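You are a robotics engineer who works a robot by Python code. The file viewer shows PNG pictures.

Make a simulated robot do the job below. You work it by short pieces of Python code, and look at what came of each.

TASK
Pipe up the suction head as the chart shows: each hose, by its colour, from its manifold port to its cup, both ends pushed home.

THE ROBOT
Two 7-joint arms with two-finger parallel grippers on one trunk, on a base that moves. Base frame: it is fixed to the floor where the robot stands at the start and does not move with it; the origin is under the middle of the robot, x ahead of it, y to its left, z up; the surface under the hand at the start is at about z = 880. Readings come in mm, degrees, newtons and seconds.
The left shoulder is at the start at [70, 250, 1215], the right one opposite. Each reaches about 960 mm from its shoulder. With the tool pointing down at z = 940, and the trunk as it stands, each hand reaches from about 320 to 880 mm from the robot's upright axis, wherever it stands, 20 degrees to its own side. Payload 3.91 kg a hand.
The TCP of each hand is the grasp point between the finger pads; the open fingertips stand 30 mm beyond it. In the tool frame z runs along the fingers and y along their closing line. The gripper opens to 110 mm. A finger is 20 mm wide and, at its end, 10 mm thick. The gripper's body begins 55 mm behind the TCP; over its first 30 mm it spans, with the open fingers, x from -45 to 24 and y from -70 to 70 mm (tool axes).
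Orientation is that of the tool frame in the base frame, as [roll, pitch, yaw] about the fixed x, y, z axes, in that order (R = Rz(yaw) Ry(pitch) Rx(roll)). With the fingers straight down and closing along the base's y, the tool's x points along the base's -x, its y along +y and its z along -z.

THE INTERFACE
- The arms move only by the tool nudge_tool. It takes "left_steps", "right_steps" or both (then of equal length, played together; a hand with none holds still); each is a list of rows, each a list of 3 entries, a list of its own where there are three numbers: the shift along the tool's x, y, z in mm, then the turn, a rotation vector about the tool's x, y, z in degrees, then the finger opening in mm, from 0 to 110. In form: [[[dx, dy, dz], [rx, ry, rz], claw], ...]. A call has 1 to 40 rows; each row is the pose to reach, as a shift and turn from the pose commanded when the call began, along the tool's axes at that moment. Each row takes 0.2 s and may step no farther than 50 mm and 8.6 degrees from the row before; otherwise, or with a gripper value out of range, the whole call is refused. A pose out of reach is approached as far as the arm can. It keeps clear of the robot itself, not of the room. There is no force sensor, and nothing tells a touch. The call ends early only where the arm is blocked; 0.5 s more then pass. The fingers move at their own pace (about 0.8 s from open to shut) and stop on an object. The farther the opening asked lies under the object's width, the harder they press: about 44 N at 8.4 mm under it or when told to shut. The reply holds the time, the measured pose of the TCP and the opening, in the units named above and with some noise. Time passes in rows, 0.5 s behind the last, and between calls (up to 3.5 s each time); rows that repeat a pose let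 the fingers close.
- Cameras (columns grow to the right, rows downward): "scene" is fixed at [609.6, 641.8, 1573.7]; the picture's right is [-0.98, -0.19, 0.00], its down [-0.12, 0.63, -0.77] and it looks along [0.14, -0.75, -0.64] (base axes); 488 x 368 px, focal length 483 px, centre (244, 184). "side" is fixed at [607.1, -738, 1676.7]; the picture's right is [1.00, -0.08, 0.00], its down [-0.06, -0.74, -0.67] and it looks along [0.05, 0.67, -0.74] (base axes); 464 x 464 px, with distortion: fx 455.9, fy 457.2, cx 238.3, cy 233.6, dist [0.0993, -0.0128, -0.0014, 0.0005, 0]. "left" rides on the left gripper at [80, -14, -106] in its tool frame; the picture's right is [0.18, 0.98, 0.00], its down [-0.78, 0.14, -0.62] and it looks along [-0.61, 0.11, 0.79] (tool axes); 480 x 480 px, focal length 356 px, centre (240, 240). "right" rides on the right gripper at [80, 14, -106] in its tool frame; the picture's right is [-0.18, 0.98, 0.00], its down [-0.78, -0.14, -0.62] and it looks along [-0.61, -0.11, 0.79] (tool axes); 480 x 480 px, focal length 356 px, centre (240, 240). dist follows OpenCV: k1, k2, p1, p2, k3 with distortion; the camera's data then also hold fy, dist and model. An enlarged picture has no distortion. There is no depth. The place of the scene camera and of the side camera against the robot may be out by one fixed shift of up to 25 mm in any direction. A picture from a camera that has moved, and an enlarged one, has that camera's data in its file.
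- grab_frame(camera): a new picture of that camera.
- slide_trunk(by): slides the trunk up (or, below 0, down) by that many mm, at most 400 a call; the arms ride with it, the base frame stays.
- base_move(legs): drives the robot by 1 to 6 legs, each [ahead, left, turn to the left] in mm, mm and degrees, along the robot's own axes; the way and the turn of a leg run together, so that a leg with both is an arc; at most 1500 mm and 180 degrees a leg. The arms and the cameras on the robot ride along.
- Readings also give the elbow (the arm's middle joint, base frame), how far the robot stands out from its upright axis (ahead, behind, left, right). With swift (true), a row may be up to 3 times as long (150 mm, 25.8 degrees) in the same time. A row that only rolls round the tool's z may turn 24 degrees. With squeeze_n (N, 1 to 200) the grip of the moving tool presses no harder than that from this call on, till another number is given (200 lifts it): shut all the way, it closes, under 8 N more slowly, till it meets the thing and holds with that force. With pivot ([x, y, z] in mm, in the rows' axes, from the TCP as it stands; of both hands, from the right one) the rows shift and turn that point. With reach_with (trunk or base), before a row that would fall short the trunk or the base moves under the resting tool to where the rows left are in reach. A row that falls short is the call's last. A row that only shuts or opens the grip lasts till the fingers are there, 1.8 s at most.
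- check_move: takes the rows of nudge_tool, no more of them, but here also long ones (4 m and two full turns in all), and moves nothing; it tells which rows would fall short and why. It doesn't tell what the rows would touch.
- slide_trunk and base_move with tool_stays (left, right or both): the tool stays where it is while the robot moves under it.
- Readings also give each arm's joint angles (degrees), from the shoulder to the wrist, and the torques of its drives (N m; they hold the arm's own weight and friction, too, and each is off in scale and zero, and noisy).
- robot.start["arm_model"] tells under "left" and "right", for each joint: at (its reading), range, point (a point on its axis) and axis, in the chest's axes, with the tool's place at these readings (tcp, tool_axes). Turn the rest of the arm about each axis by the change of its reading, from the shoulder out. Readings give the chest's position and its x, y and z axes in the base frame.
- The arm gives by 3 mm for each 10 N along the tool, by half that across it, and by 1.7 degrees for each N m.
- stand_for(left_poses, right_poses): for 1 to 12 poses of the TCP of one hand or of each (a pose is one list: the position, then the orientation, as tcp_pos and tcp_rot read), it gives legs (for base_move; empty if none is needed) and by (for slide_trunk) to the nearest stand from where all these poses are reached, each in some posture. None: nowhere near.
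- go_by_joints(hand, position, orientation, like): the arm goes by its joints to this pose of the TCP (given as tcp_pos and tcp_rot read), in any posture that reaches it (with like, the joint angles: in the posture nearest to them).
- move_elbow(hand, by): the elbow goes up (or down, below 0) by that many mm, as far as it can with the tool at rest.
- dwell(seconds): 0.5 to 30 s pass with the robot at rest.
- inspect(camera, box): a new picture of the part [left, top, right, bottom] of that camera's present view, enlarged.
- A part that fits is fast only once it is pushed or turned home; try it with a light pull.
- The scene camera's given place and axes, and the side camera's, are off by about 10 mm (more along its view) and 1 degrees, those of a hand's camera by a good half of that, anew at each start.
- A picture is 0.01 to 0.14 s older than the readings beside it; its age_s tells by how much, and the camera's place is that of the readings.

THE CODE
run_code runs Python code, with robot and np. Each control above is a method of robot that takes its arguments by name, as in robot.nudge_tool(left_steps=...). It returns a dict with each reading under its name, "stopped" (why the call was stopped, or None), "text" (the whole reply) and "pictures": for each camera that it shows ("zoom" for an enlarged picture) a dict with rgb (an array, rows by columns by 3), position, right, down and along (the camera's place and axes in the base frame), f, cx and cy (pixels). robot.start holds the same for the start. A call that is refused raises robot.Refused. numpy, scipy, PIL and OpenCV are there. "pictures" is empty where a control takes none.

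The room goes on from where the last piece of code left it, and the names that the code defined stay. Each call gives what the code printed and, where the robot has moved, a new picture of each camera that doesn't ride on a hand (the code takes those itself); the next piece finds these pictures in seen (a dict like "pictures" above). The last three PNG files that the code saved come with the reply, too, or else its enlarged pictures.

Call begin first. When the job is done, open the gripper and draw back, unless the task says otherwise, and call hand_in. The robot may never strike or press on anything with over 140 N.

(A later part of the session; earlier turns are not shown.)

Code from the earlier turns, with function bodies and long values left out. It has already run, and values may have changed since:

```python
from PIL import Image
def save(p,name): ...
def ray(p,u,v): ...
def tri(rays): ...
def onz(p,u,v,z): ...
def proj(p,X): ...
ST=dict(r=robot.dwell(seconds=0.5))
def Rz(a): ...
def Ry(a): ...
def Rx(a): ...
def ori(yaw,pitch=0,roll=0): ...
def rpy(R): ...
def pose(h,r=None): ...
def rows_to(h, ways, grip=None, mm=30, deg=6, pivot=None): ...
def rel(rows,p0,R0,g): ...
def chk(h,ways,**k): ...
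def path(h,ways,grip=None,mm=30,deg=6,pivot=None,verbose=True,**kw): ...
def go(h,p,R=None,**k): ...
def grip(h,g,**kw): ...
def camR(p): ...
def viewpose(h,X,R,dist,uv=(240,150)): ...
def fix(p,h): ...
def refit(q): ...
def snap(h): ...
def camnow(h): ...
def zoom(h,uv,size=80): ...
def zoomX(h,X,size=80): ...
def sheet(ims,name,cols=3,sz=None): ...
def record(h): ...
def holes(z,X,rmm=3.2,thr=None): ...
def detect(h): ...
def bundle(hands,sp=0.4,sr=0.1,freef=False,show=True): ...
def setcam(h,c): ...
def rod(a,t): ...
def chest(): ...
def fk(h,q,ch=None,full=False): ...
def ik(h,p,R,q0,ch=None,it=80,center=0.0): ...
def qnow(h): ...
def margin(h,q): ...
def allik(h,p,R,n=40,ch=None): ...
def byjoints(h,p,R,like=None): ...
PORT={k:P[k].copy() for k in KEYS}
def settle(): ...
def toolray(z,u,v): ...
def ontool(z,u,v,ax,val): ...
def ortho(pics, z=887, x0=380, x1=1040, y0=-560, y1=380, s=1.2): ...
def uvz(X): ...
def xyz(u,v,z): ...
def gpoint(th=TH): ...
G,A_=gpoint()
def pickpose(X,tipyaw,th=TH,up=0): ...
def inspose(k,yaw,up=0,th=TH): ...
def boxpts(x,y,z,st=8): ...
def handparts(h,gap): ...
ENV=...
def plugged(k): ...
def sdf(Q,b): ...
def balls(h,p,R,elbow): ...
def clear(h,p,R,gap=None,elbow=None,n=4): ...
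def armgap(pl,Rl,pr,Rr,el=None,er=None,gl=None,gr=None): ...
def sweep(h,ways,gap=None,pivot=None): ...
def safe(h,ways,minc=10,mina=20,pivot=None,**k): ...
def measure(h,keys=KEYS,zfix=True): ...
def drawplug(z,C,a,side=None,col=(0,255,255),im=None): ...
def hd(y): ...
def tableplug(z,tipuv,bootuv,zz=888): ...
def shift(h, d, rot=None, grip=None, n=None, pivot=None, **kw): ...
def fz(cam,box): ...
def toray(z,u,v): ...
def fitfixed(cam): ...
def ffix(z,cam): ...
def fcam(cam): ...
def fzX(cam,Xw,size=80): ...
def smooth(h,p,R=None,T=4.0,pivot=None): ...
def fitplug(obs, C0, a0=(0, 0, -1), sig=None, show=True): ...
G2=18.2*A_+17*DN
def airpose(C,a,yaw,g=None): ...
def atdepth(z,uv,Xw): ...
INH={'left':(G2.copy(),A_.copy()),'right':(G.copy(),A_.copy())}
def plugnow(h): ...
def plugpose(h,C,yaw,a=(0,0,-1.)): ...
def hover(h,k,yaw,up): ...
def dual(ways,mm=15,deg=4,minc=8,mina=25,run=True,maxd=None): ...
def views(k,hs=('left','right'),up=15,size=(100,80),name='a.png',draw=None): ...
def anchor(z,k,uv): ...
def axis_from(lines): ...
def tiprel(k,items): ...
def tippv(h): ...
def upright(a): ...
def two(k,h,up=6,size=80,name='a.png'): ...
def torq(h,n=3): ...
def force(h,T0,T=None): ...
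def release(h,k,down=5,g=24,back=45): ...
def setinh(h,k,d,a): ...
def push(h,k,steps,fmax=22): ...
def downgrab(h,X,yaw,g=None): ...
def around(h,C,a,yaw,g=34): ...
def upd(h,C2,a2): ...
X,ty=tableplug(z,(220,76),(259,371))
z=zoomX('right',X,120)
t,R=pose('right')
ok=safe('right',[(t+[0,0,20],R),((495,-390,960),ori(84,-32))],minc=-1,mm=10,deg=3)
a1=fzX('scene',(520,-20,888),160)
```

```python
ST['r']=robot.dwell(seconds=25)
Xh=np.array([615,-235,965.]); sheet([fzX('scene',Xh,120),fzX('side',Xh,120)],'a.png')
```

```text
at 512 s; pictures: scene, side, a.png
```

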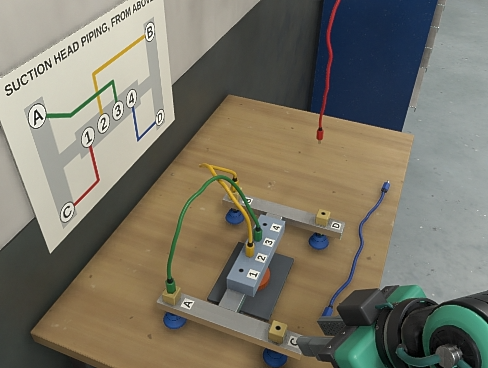

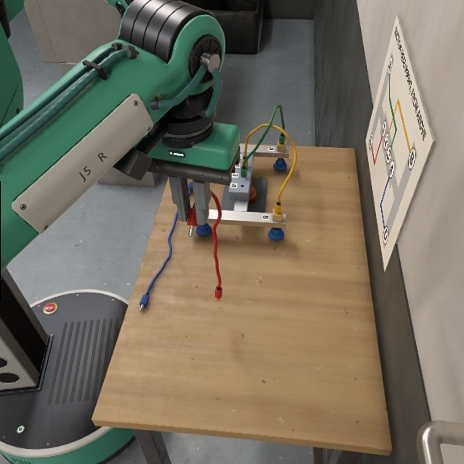

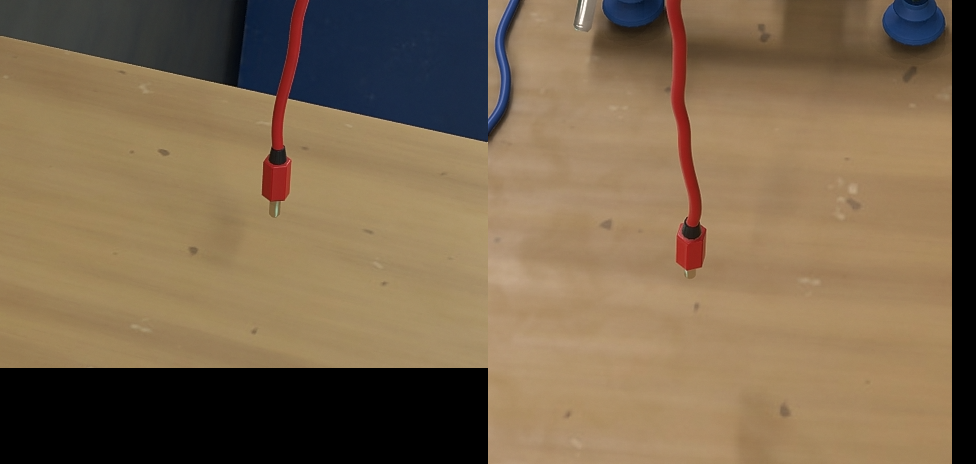

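```python
smooth('right',(560,-195,1335),ori(55,30),T=7)
Xh=np.array([620,-118,1025.]); RL=ori(-45,50); pg=Xh-RL@G2
safe('left',[((555,150,1110),ori(-45,45)),(pg-RL[:,2]*35-hd(-45)*35,RL)],grip=50)
ST['r']=robot.dwell(seconds=22)
V3=[zoomX('left',Xh,130),fzX('scene',Xh),fzX('side',Xh)]
sheet(V3,'a.png',3)
```

```text
right [ 560.2 -194.6 1335.9] None [125.1, 64.5, -92.2, 119.1, 116.3, -77.7, 3.8]
clear (58.6, 'tip', 'yhose2', 19) arms 193.8
left at [ 564.7  -62.2 1065.1] err 0.7 mm 0.3 deg gap 50.0 q [72.2, 19.7, -87.6, 123.0, 30.1, -69.9, 63.1] elbow [513.9, 405.9, 1156.9]
at 546 s; pictures: scene, side, a.png
```

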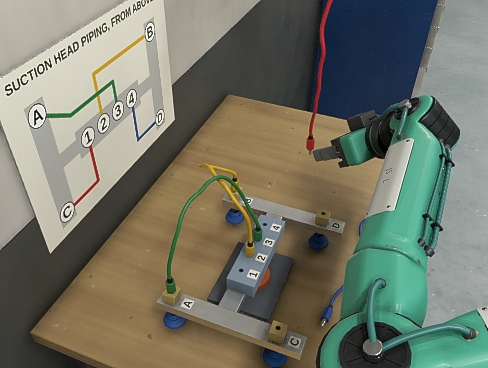

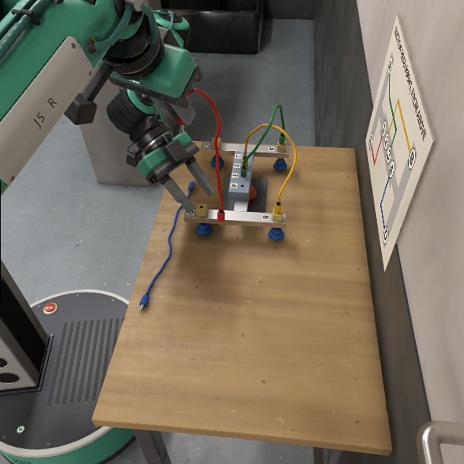

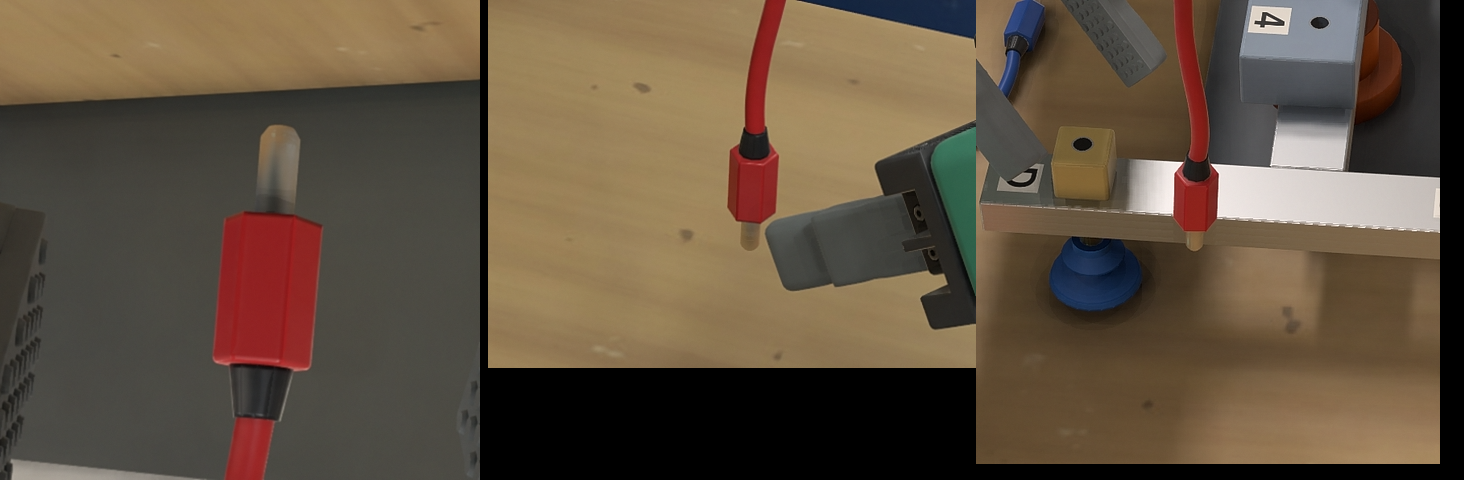

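```python
C,a,sl=fitplug([(V3[0],dict(tip=(280,128),front=(274,221),rear=(263,361),boot=(256,417))),(V3[1],dict(boot=(268,132),tip=(262,245))),(V3[2],dict(boot=(222,161),tip=(219,245)))],Xh)
V3=around('left',C,a,-67)
```

```text
C [ 615.45 -107.15 1034.24] a [-0.064, 0.001, -0.998] tilt 3.7 sd [0.8  0.69 0.25] [0.88 0.6 ] slides [ 0.    0.    0.   -1.33 -0.77  0.77 -0.   -0.59 -0.89] maxres 2.0
NOT RUN every row is in reach (2.8, 'body', 'yhose2', 4) arms 181.6
at 547 s; pictures: scene, side, a.png
```

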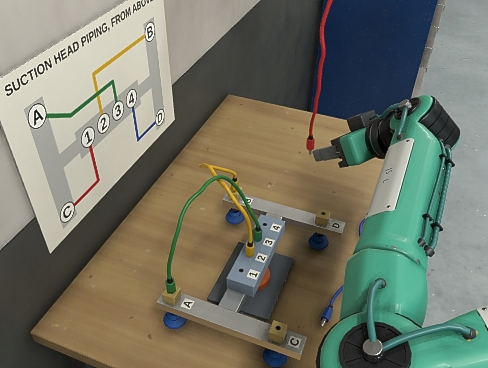

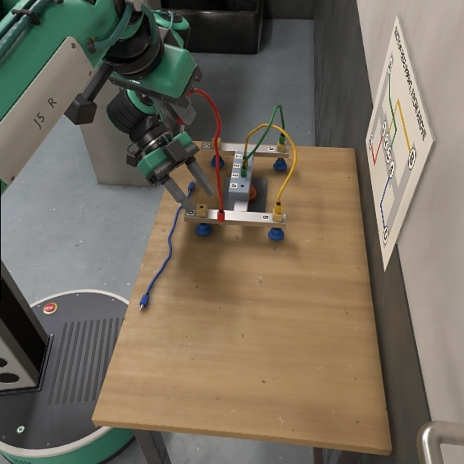

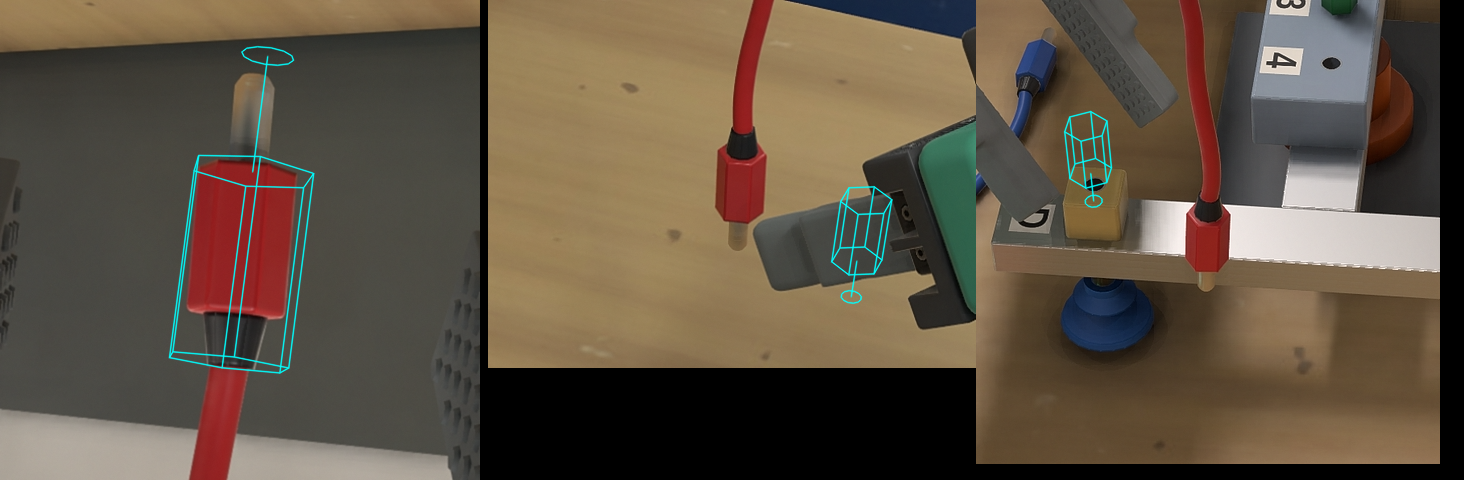

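```python
ENV['yhose2']=((50,140),(-140,0),(990,1130)); ENV['yhose3']=((0,70),(-40,25),(1040,1130))
V3=around('left',C,a,-66)
```

```text
clear (39.2, 'body', 'yhose2', 4) arms 180.6
left at [ 611.2  -91.7 1054. ] err 1.9 mm 0.6 deg gap 33.9 q [78.2, 20.5, -90.6, 108.3, 57.5, -44.1, 32.4] elbow [525.5, 411.1, 1191.2]
at 550 s; pictures: scene, side, a.png
```

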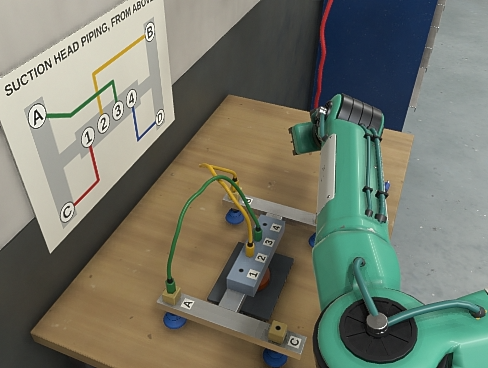

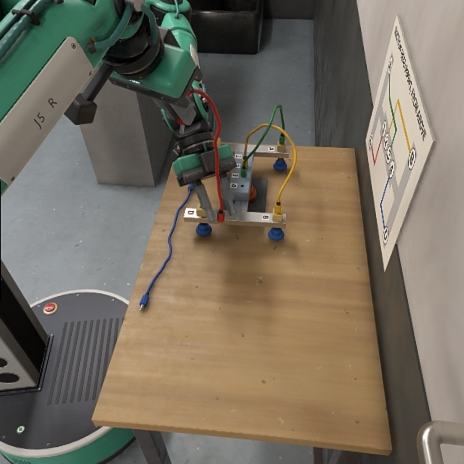

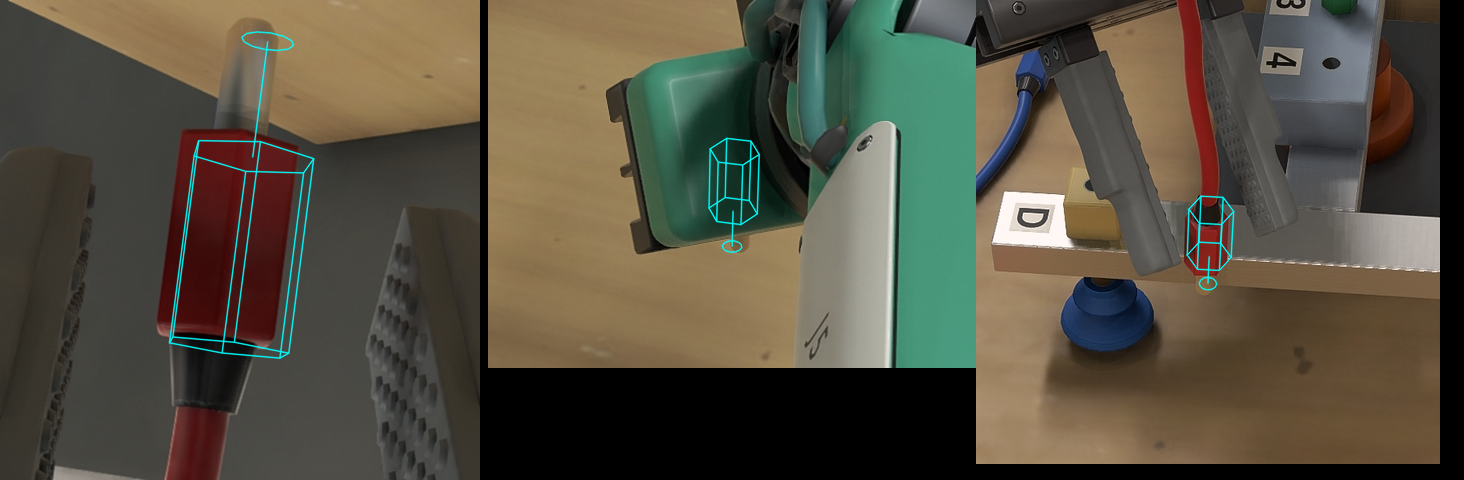

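```python
def centre_close(h,z,tipuv,bootuv):
    t,R=z['tcp'],z['R']; Cg=t+R@G2; a=R@A_
    d=(atdepth(z,tipuv,Cg+24.6*a)-(Cg+24.6*a)+atdepth(z,bootuv,Cg-19.3*a)-(Cg-19.3*a))/2; print(d)
    shift(h,d,grip=22); grip(h,0); settle(); INH[h]=(G2.copy(),A_.copy())
    t,R=pose(h); z=zoomX(h,t+R@G2,130); Image.fromarray(drawplug(z,t+R@G2,R@A_,R[:,1])).save('b.png')
centre_close('left',V3[0],(252,22),(203,407))
ok=dual([(plugpose('left',(595,10,1060),-60),plugpose('right',(585,-130,1250),45)),(plugpose('left',(605,190,1070),-70),plugpose('right',(595,10,1140),15)),(plugpose('left',xyz(-35,215,1040),-80),plugpose('right',xyz(-45,54,1030),-12))],maxd=315)
if ok:
    settle(); C,a=plugnow('right')
    V=[zoomX('right',C,130),zoomX('left',C,90),fzX('scene',C),fzX('side',C)]
    t,R=pose('right'); sheet([drawplug(v,C,a,R[:,1]) for v in V],'a.png',2)
```

```text
[-1.87 -0.95 -1.46]
left at [ 610.   -93.1 1051.6] miss [ 1.27 -0.05 -1.14] rot miss [-0.5  -0.12  0.05] gap 21.9 
left gap 13.3 None
36 rows; clear (33.6, 'tip', 'ghose', 'right', 35) arms 99.1 boot distance 162..280 every row is in reach
left [ 685.4  339.9 1060. ] [76.7, 66.0, -85.4, 95.8, 129.3, -55.1, -67.7] 13.3
right [ 624.7  173.2 1047.7] [90.4, -5.7, -105.1, 98.4, 43.5, -99.2, 118.6] 12.9
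at 561 s; pictures: scene, side, b.png, a.png
```

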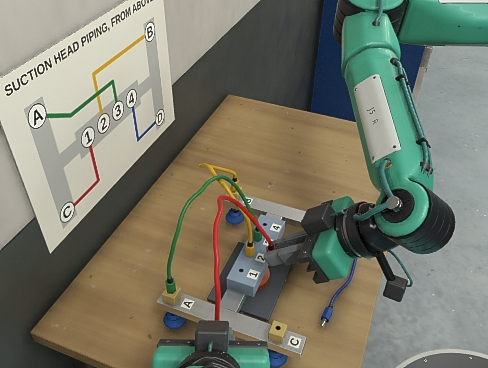

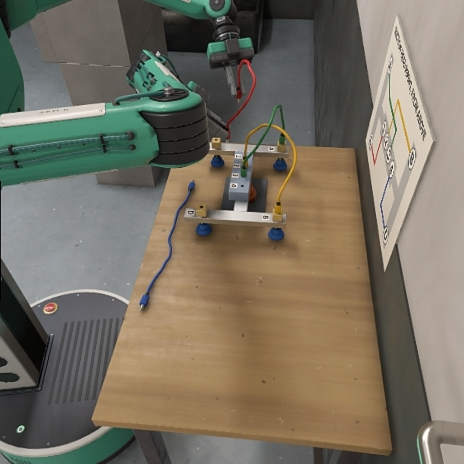

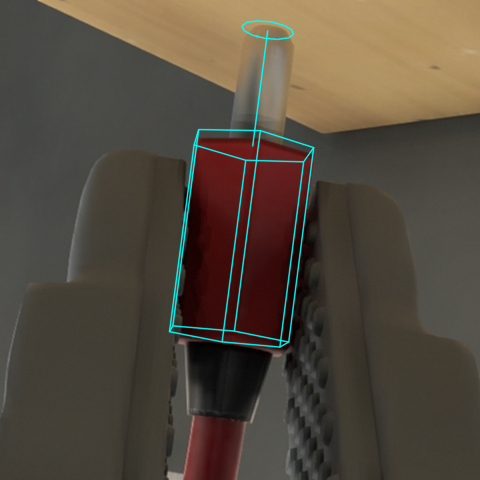

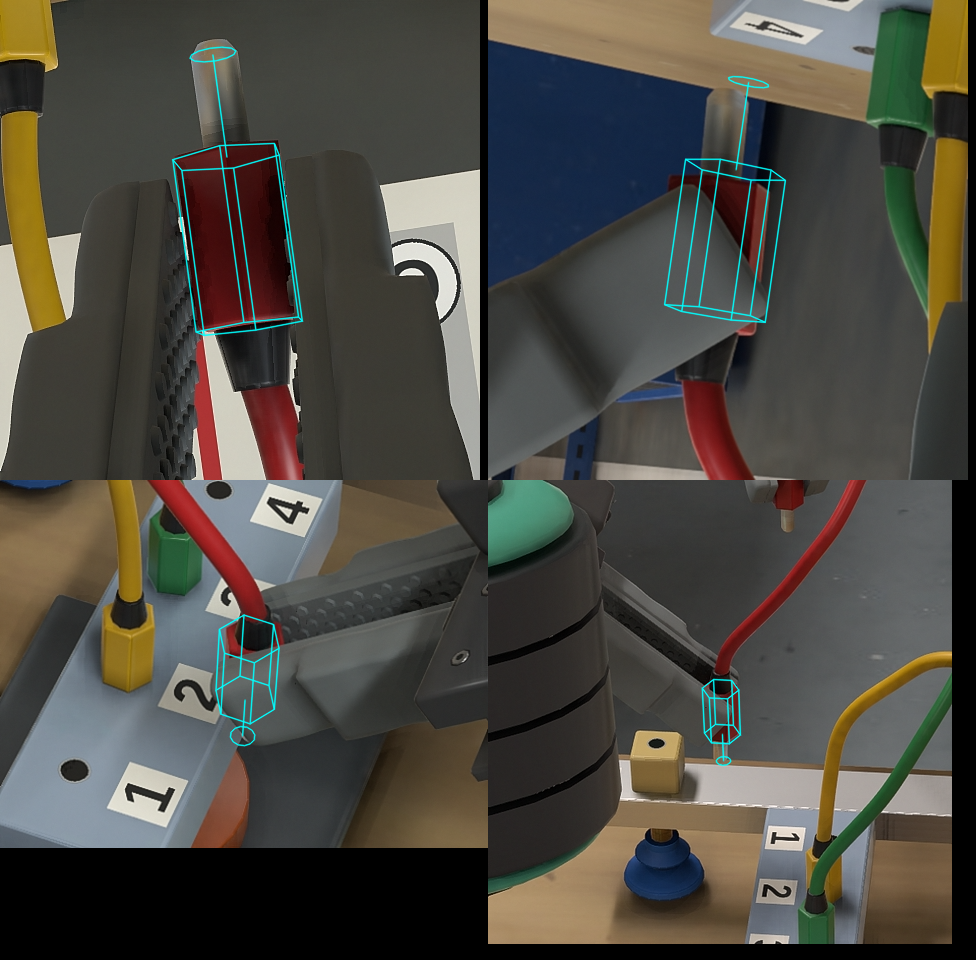

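```python
C2,a2,sl=fitplug([(V[0],dict(tip=(213,42),front=(227,156),rear=(251,321),boot=(262,386))),(V[1],dict(tip=(240,90),boot=(214,379))),(V[3],dict(tip=(231,279),boot=(234,193)))],C)
upd('right',C2,a2)
ENV['ghose']=((15,100),(-25,135),(1030,1140))
safe('right',[hover('right','1',-12,12)],minc=5,mm=8,deg=3); ST['r']=robot.dwell(seconds=1)
V=views('1',hs=('right','left'),up=12,size=(110,80))
```

```text
C [ 646.7   168.99 1029.05] a [-0.048, 0.011, -0.999] tilt 2.8 sd [0.79 0.28 0.18] [0.53 0.41] slides [-0.    0.   -0.   -0.53 -0.48  2.23  0.61  0.15  0.15] maxres 2.4
in hand [ 0.13  0.34 29.21] [0.8 0.  0.6] theta 36.9 corner behind front 2.6
NOT RUN every row is in reach (4.9, 'finger', 'yhose', 2) arms 76.4
at 562 s; pictures: scene, side, a.png
```

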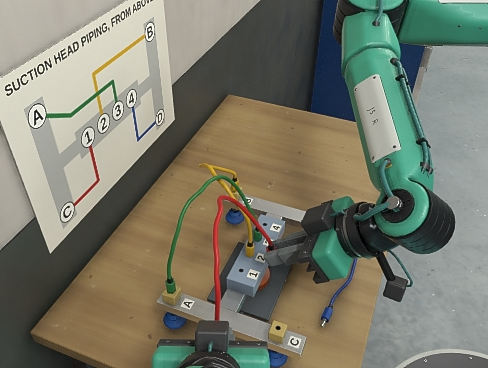

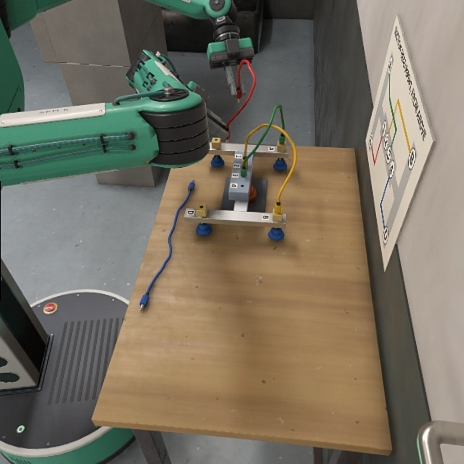

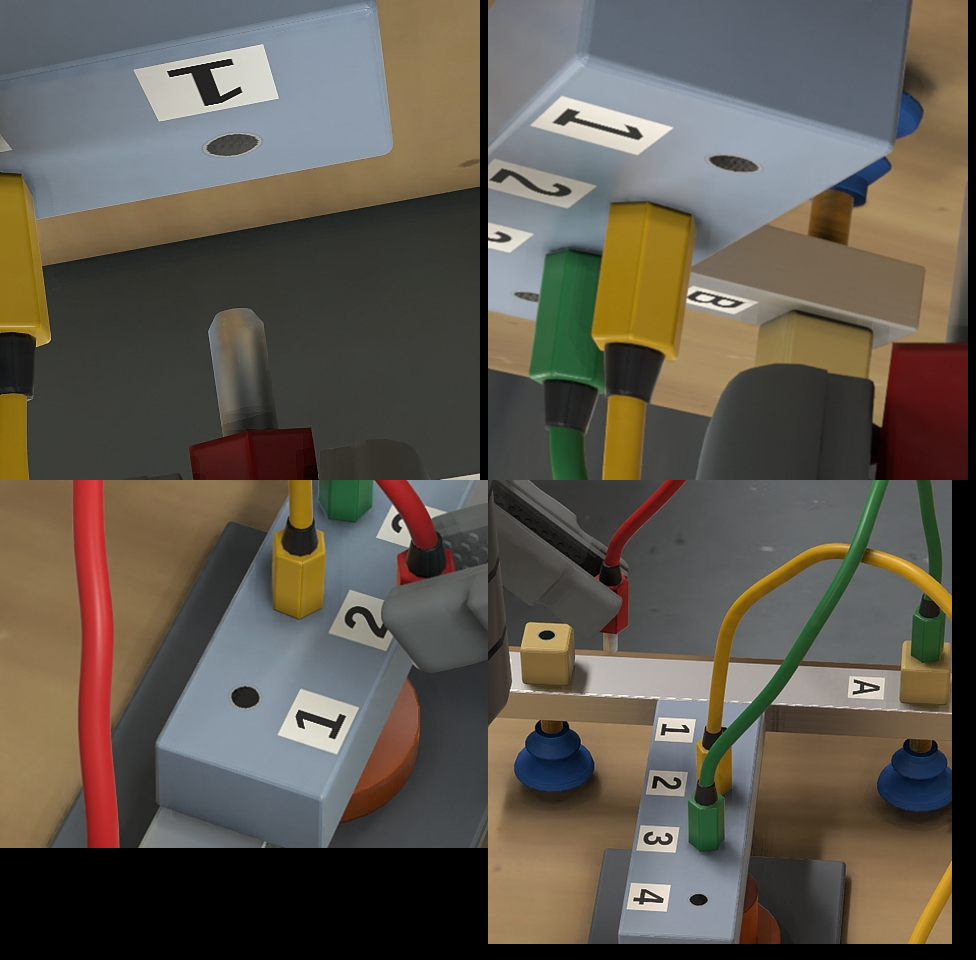

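```python
if safe('right',[hover('right','1',-16,12)],minc=5,mm=8,deg=3):
    ST['r']=robot.dwell(seconds=1); V=views('1',hs=('right','left'),up=12,size=(110,80))
```

```text
clear (6.2, 'finger', 'yhose', 2) arms 71.0
right at [ 669.3  162.2 1024.9] err 2.9 mm 0.3 deg gap 12.9 q [88.2, -5.9, -108.0, 91.0, 40.2, -96.9, 118.6] elbow [544.1, -148.3, 1254.9]
at 565 s; pictures: scene, side, a.png
```

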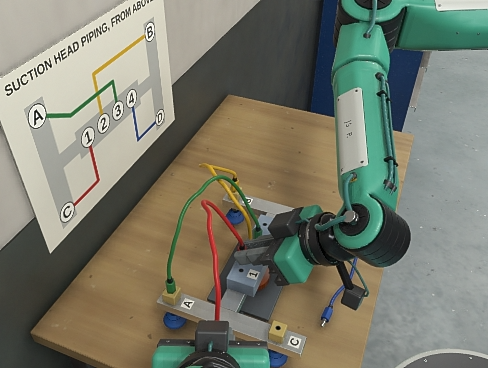

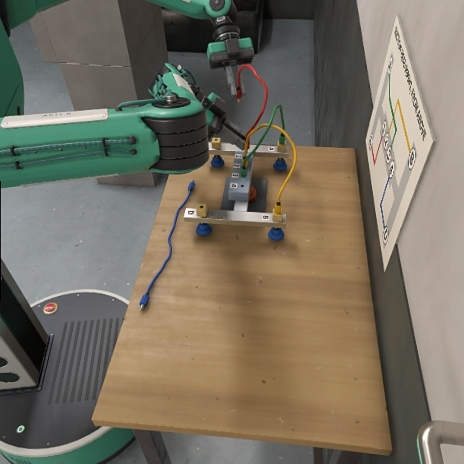

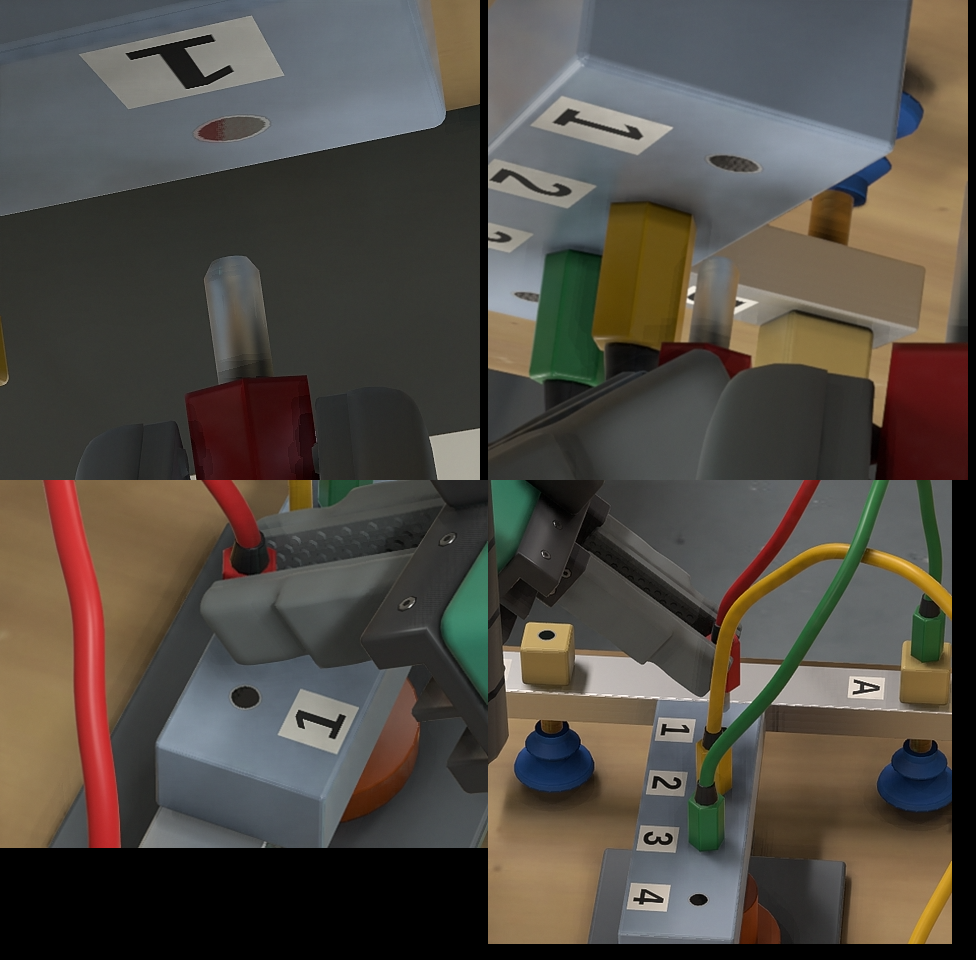

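```python
d=tiprel('1',[(V[0],(232,128),(230,259)),(V[1],(246,164),(230,260))])
a=axis_from([(V[0],(232,275),(244.5,376)),(V[1],(228.5,275),(222,343))])
shift('right',np.array([0,0,2.3])-d,rot=upright(a)*0.6,pivot=tippv('right'),n=5); T0=torq('right')
V=two('1','right')
```

```text
tip-hole [-0.21 -2.25 13.76] res [0. 0.] slides [array([-0.23, -0.65,  0.04]), array([ 0.57,  0.25, -0.57])]
axis [-0.038, 0.033, -0.999] tilt 2.9
right at [ 669.4  166.9 1011.6] miss [ 0.76  1.62 -1.19] rot miss [0.24 0.12 0.18] gap 12.9
at 568 s; pictures: scene, side, a.png
```

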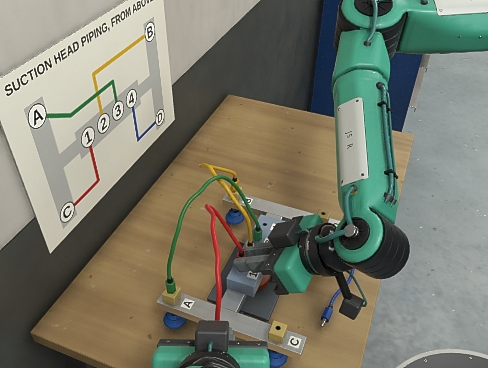

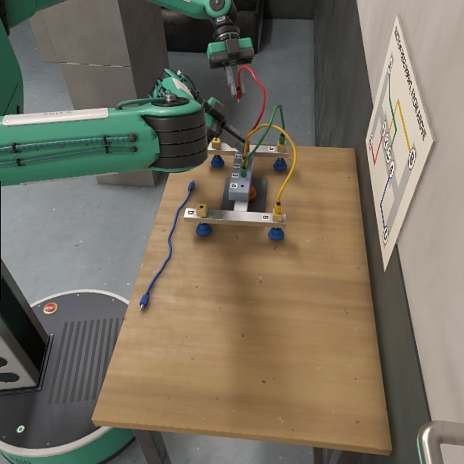

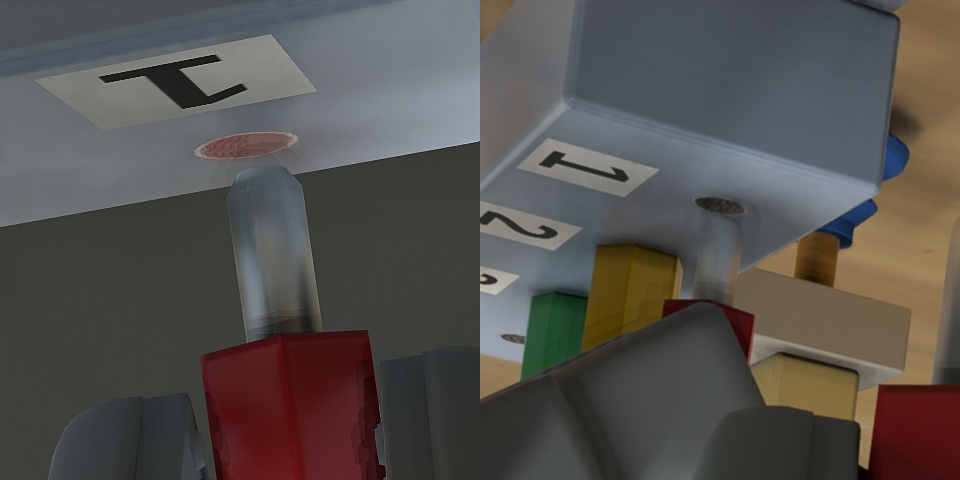

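```python
d=tiprel('1',[(V[0],(246,145),(263,170)),(V[1],(241,206),(243,220))])
a=axis_from([(V[0],(265,190),(284.5,335)),(V[1],(241,235),(233,300))])
shift('right',np.array([-d[0]*0.8,-d[1]*0.8,-d[2]+1]),n=3); T0=torq('right'); V=two('1','right')
```

```text
tip-hole [0.41 0.96 2.18] res [0.08 0.08] slides [array([-0.38, -1.65,  1.07]), array([ 0.08,  0.28, -0.86])]
axis [-0.007, 0.002, -1.0] tilt 0.4
right at [ 668.7  163.6 1009.8] miss [-0.37 -2.53 -0.62] rot miss [0. 0. 0.] gap 12.9
at 571 s; pictures: scene, side, a.png
```

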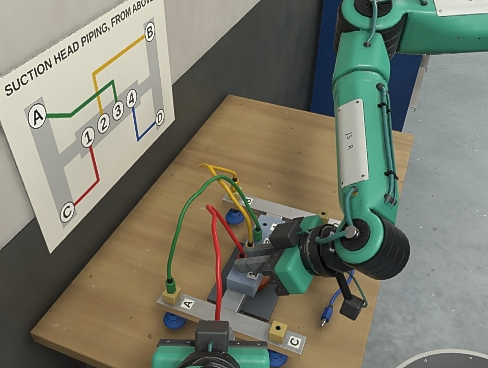

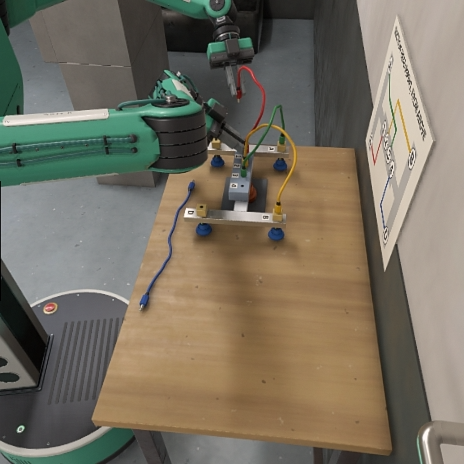

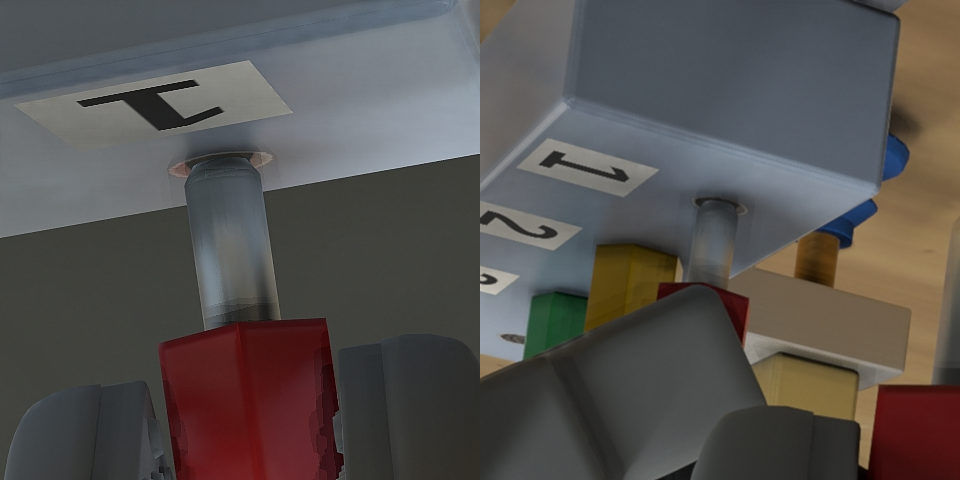

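```python
ims=push('right','1',[6,7,6,3],14)
```

```text
right at [ 669.1  164.8 1006.4] miss [0.2 1.3 2.7] rot miss [ 0.03 -0.32 -0.04] gap 13.0 
F [-1.76 -0.92 -3.37]
right at [ 667.5  166.3 1000.2] miss [-1.5  1.5  0.8] rot miss [-0.13 -0.48 -0.1 ] gap 13.0 
F [ -1.93  -0.48 -10.33]
right at [667.7 165.8 995.9] miss [ 0.2 -0.6  1.9] rot miss [-0.11  0.03 -0.16] gap 13.0 
F [ -0.47   0.72 -12.3 ]
right at [667.6 165.9 995.7] miss [-0.1  0.1  2.8] rot miss [-0.22 -0.36 -0.26] gap 12.9 
F [ -0.21   4.15 -18.36]
at 582 s; pictures: scene, side, a.png
```

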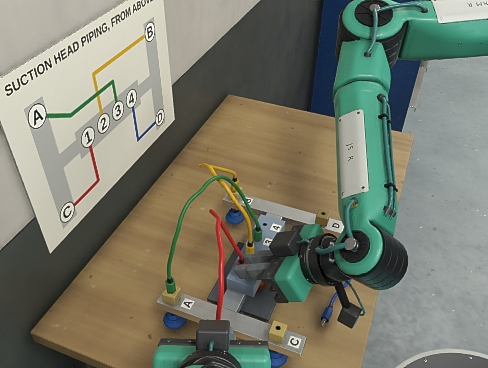

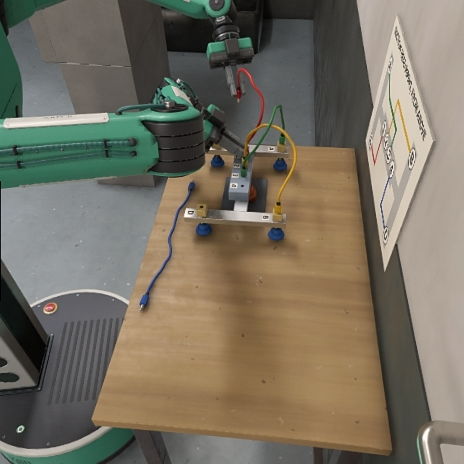

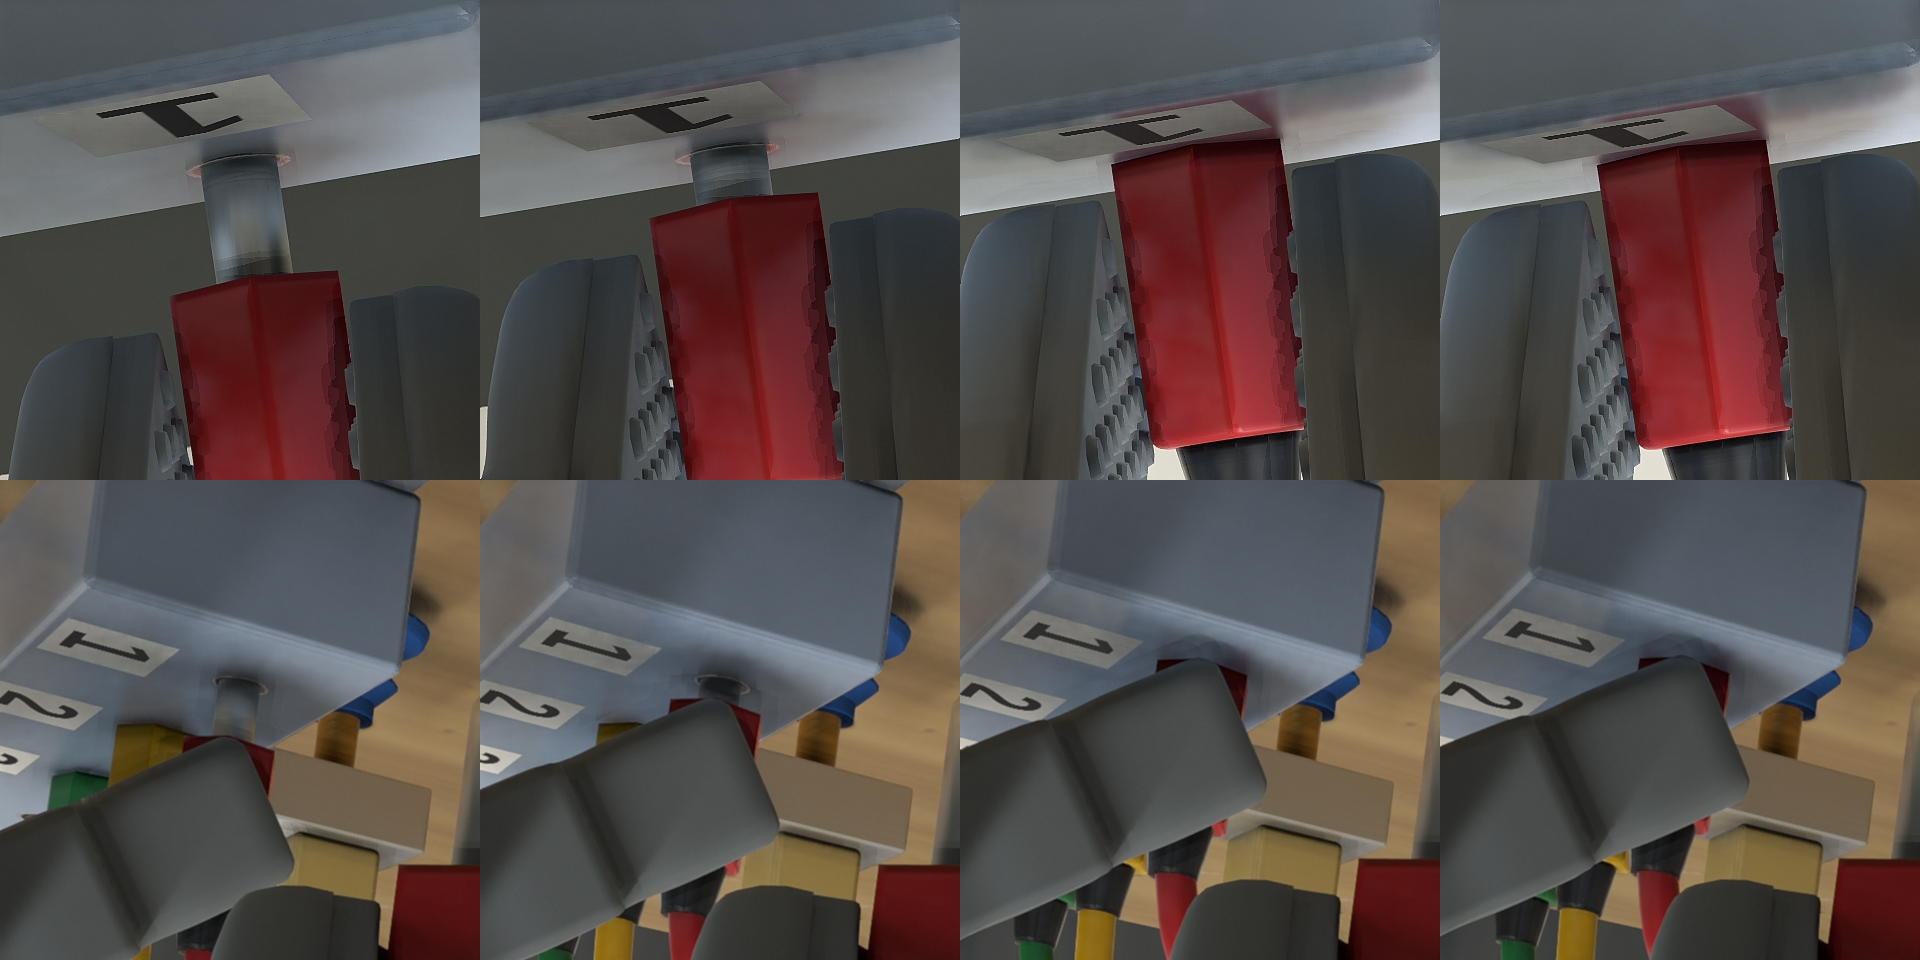

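```python
ims=push('right','1',[-8.5,-2.5],20)
```

```text
right at [668.2 165.6 996.1] miss [ 0.6 -0.4 -8.1] rot miss [0.34 1.05 0.28] gap 13.0 
F [-2.48 -2.13  2.37]
right at [668.9 164.9 996.1] miss [ 0.7 -0.6 -2.6] rot miss [0.05 0.4  0.02] gap 13.0 
F [ 0.26 -1.13  9.84]
at 588 s; pictures: scene, side, a.png
```

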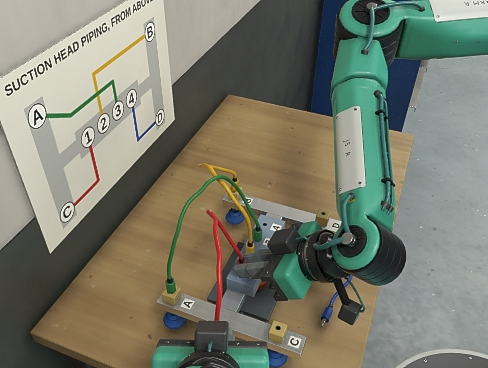

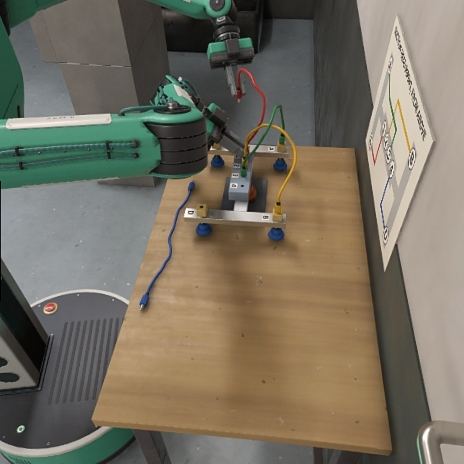

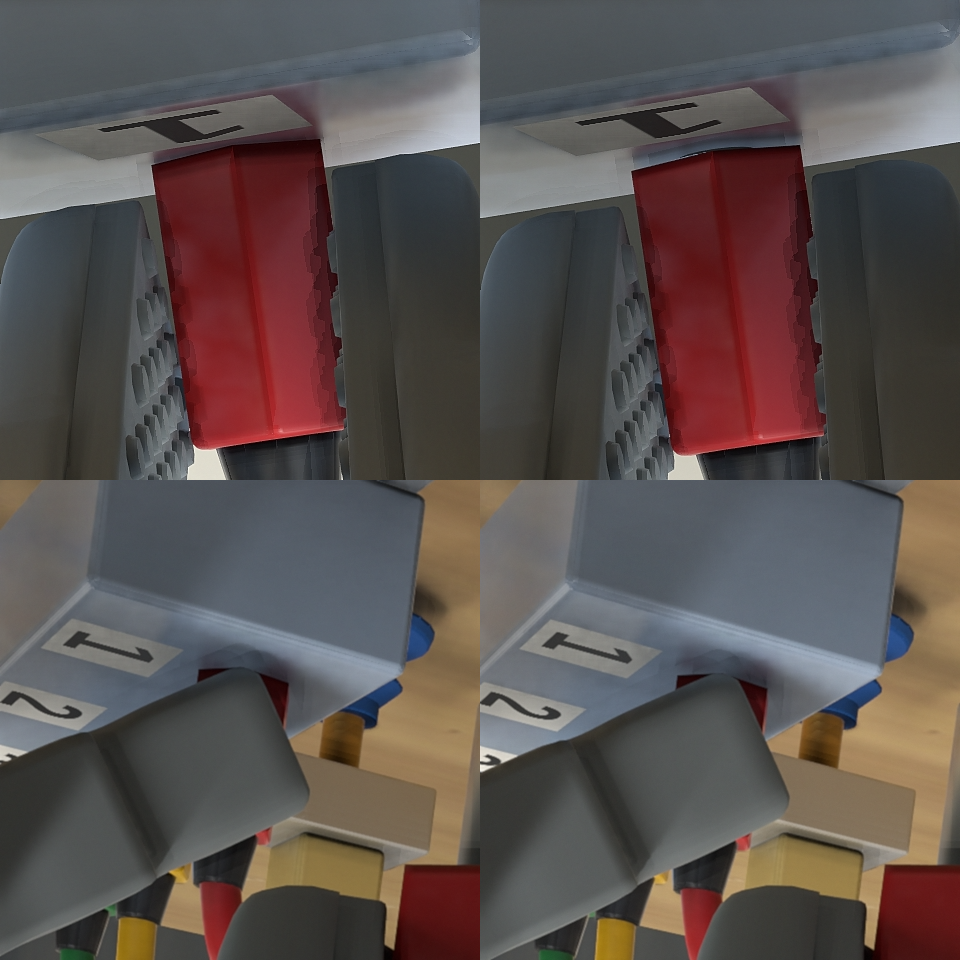

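```python
shift('right',[0,0,-11],n=4); release('right','1',down=-6.5,g=21,back=55)
R=ori(42,42); p=viewpose('right',PORT['C'],R,310,(240,110)); print(p,uvz(p))
t,R0_=pose('right')
ok=safe('right',[(t+[-50,-20,25],R0_),(p,R)],mina=15); grip('right',50)
if ok:
    ok=safe('left',[plugpose('left',PORT['C']+[8,25,65],-72),hover('left','C',-72,12)],mm=10,minc=8); ST['r']=robot.dwell(seconds=1)
    V=views('C',hs=('left','right'),up=12,size=(110,80))
```

```text
right at [668.1 164.4 995.5] miss [-0.8 -0.4 10.1] rot miss [-0.31 -1.57 -0.14] gap 13.0 
right at [669.4 165.  995.5] miss [ 1.3  0.6 -6.5] rot miss [-0.07  1.06 -0.19] gap 13.0 
right gap 21.2 None
right at [ 625.3  178.5 1028.5] miss [-1.97  0.71  2.89] rot miss [ 0.06 -0.01  0.08] gap 21.2 
[ 527.63  161.32 1094.94] [-162.24   27.42 1094.94]
clear (50.5, 'tip', 'yhose', 0) arms 101.9
right at [ 527.3  160.7 1093.6] err 1.5 mm 0.3 deg gap 21.2 q [98.5, 10.6, -104.2, 123.7, 45.9, -65.7, 85.8] elbow [543.0, -262.9, 1333.9]
right gap 49.9 None
clear (27.8, 'tip', 'blkC', 6) arms 60.2
left at [ 616.4  258.7 1016.6] err 1.2 mm 0.3 deg gap 13.3 q [74.6, 67.7, -93.4, 114.4, 110.8, -33.4, -44.7] elbow [317.2, 653.2, 1231.3]
at 600 s; pictures: scene, side, a.png
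```

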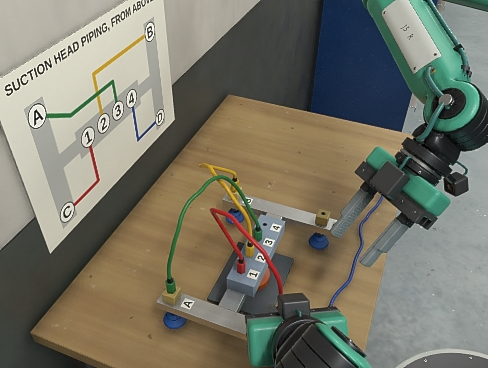

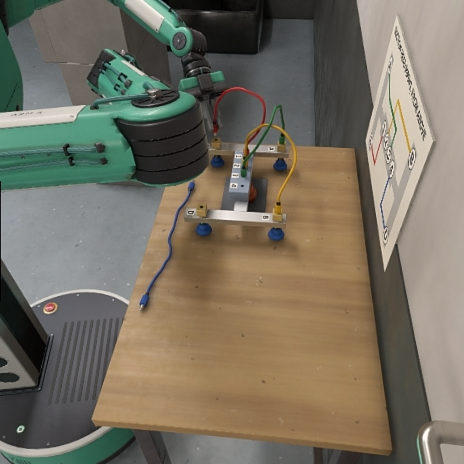

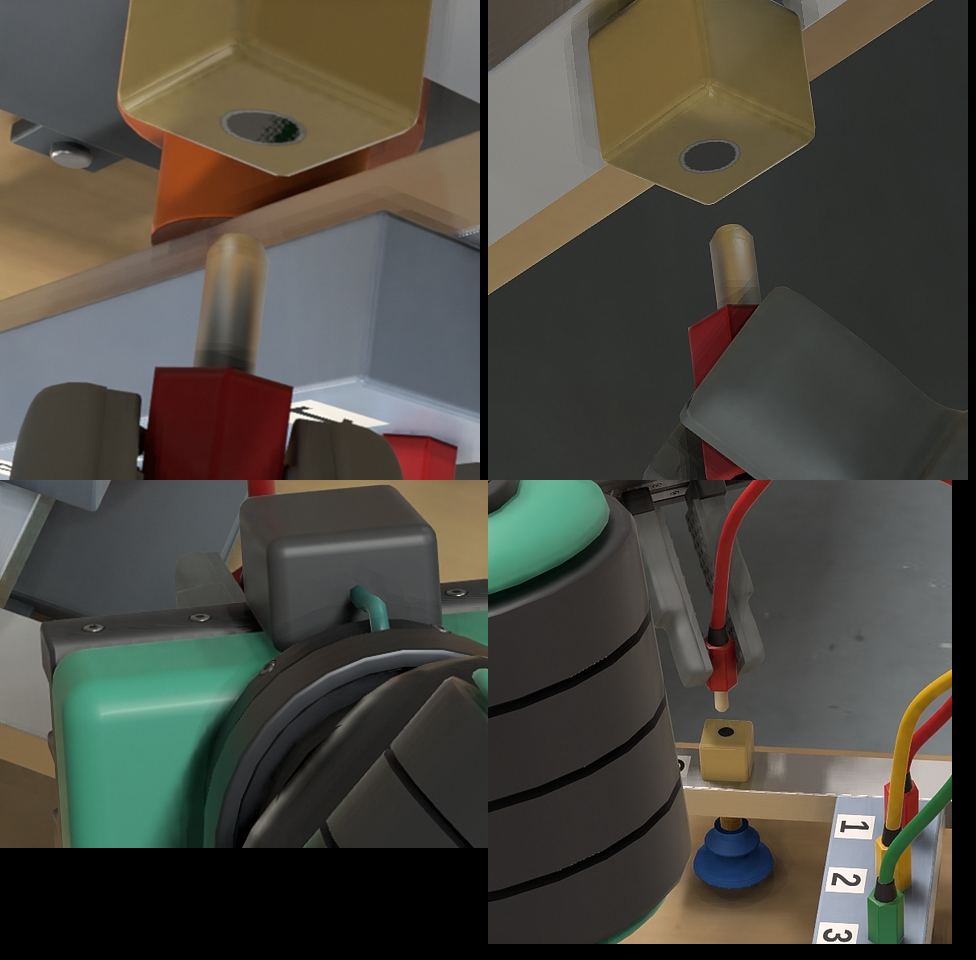

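```python
d=tiprel('C',[(V[0],(262,127),(239,239)),(V[1],(221,156),(243,231)),(V[3],(238,252),(234,229))])
a=axis_from([(V[0],(237.5,258),(225,365)),(V[1],(244,243),(251.5,303))])
shift('left',np.array([0,0,2.3])-d,rot=upright(a)*0.6,pivot=tippv('left'),n=5); T0=torq('left')
V=two('C','left')
```

```text
tip-hole [-1.24  1.08 11.63] res [0.05 0.05 0.09] slides [array([-0.63,  0.06, -0.74]), array([-0.44,  0.76,  0.21]), array([-0.64,  0.06,  0.07])]
axis [-0.014, -0.005, -1.0] tilt 0.9
left at [ 617.1  257.  1007.5] miss [ 0.03 -0.7   0.13] rot miss [ 0.37 -0.21 -0.  ] gap 13.3
at 603 s; pictures: scene, side, a.png
```

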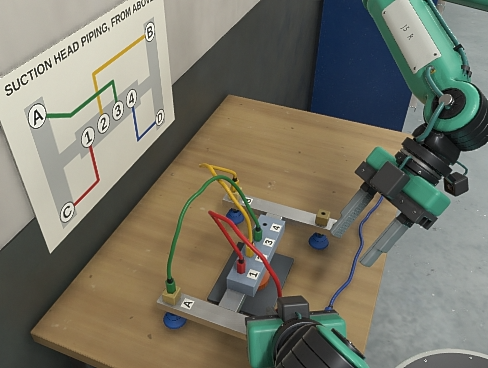

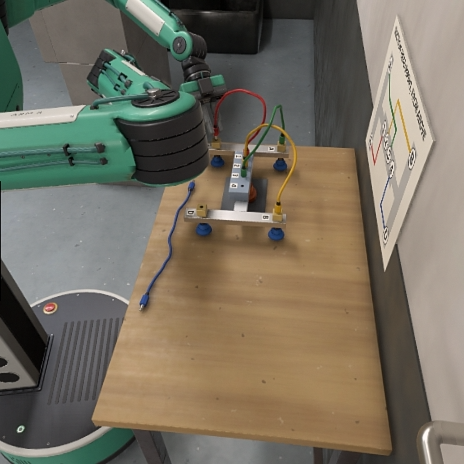

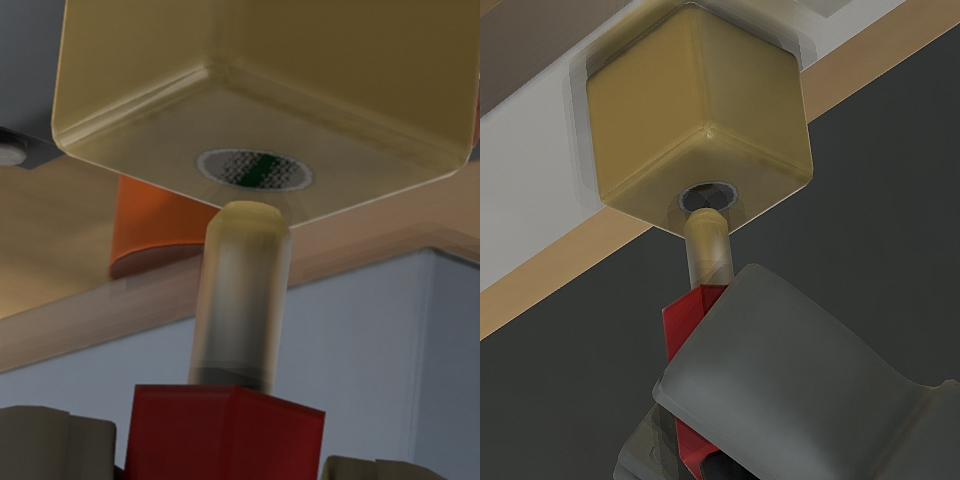

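```python
d=tiprel('C',[(V[0],(255,170),(252,208)),(V[1],(228,198),(225,215))])
shift('left',np.array([-d[0]*0.8,-d[1]*0.8,-d[2]+0.5]),n=3)
ims=push('left','C',[6,7,6,4],14)
```

```text
tip-hole [ 0.37 -0.59  2.46] res [0.02 0.02] slides [array([-0.61,  0.01, -0.72]), array([-0.37,  0.65,  0.19])]
left at [ 617.3  258.9 1004.7] miss [ 0.5   1.33 -1.04] rot miss [0. 0. 0.] gap 13.3 
left at [ 615.6  258.6 1000.5] miss [-1.7 -0.3  1.8] rot miss [-0.11  0.03 -0.18] gap 12.9 
F [ 0.99 -0.25 -2.91]
left at [616.2 257.6 996.4] miss [ 0.6 -1.   2.9] rot miss [-0.06 -0.15 -0.05] gap 13.0 
F [ 1.8  -0.52 -7.29]
left at [616.  257.6 989.9] miss [-0.2  0.  -0.4] rot miss [0. 0. 0.] gap 13.0 
F [  0.94  -0.56 -10.21]
left at [615.9 257.8 989.8] miss [0.  0.2 3.9] rot miss [-0.35 -0.24 -0.05] gap 13.0 
F [  2.49   0.35 -19.28]
at 615 s; pictures: scene, side, a.png
```

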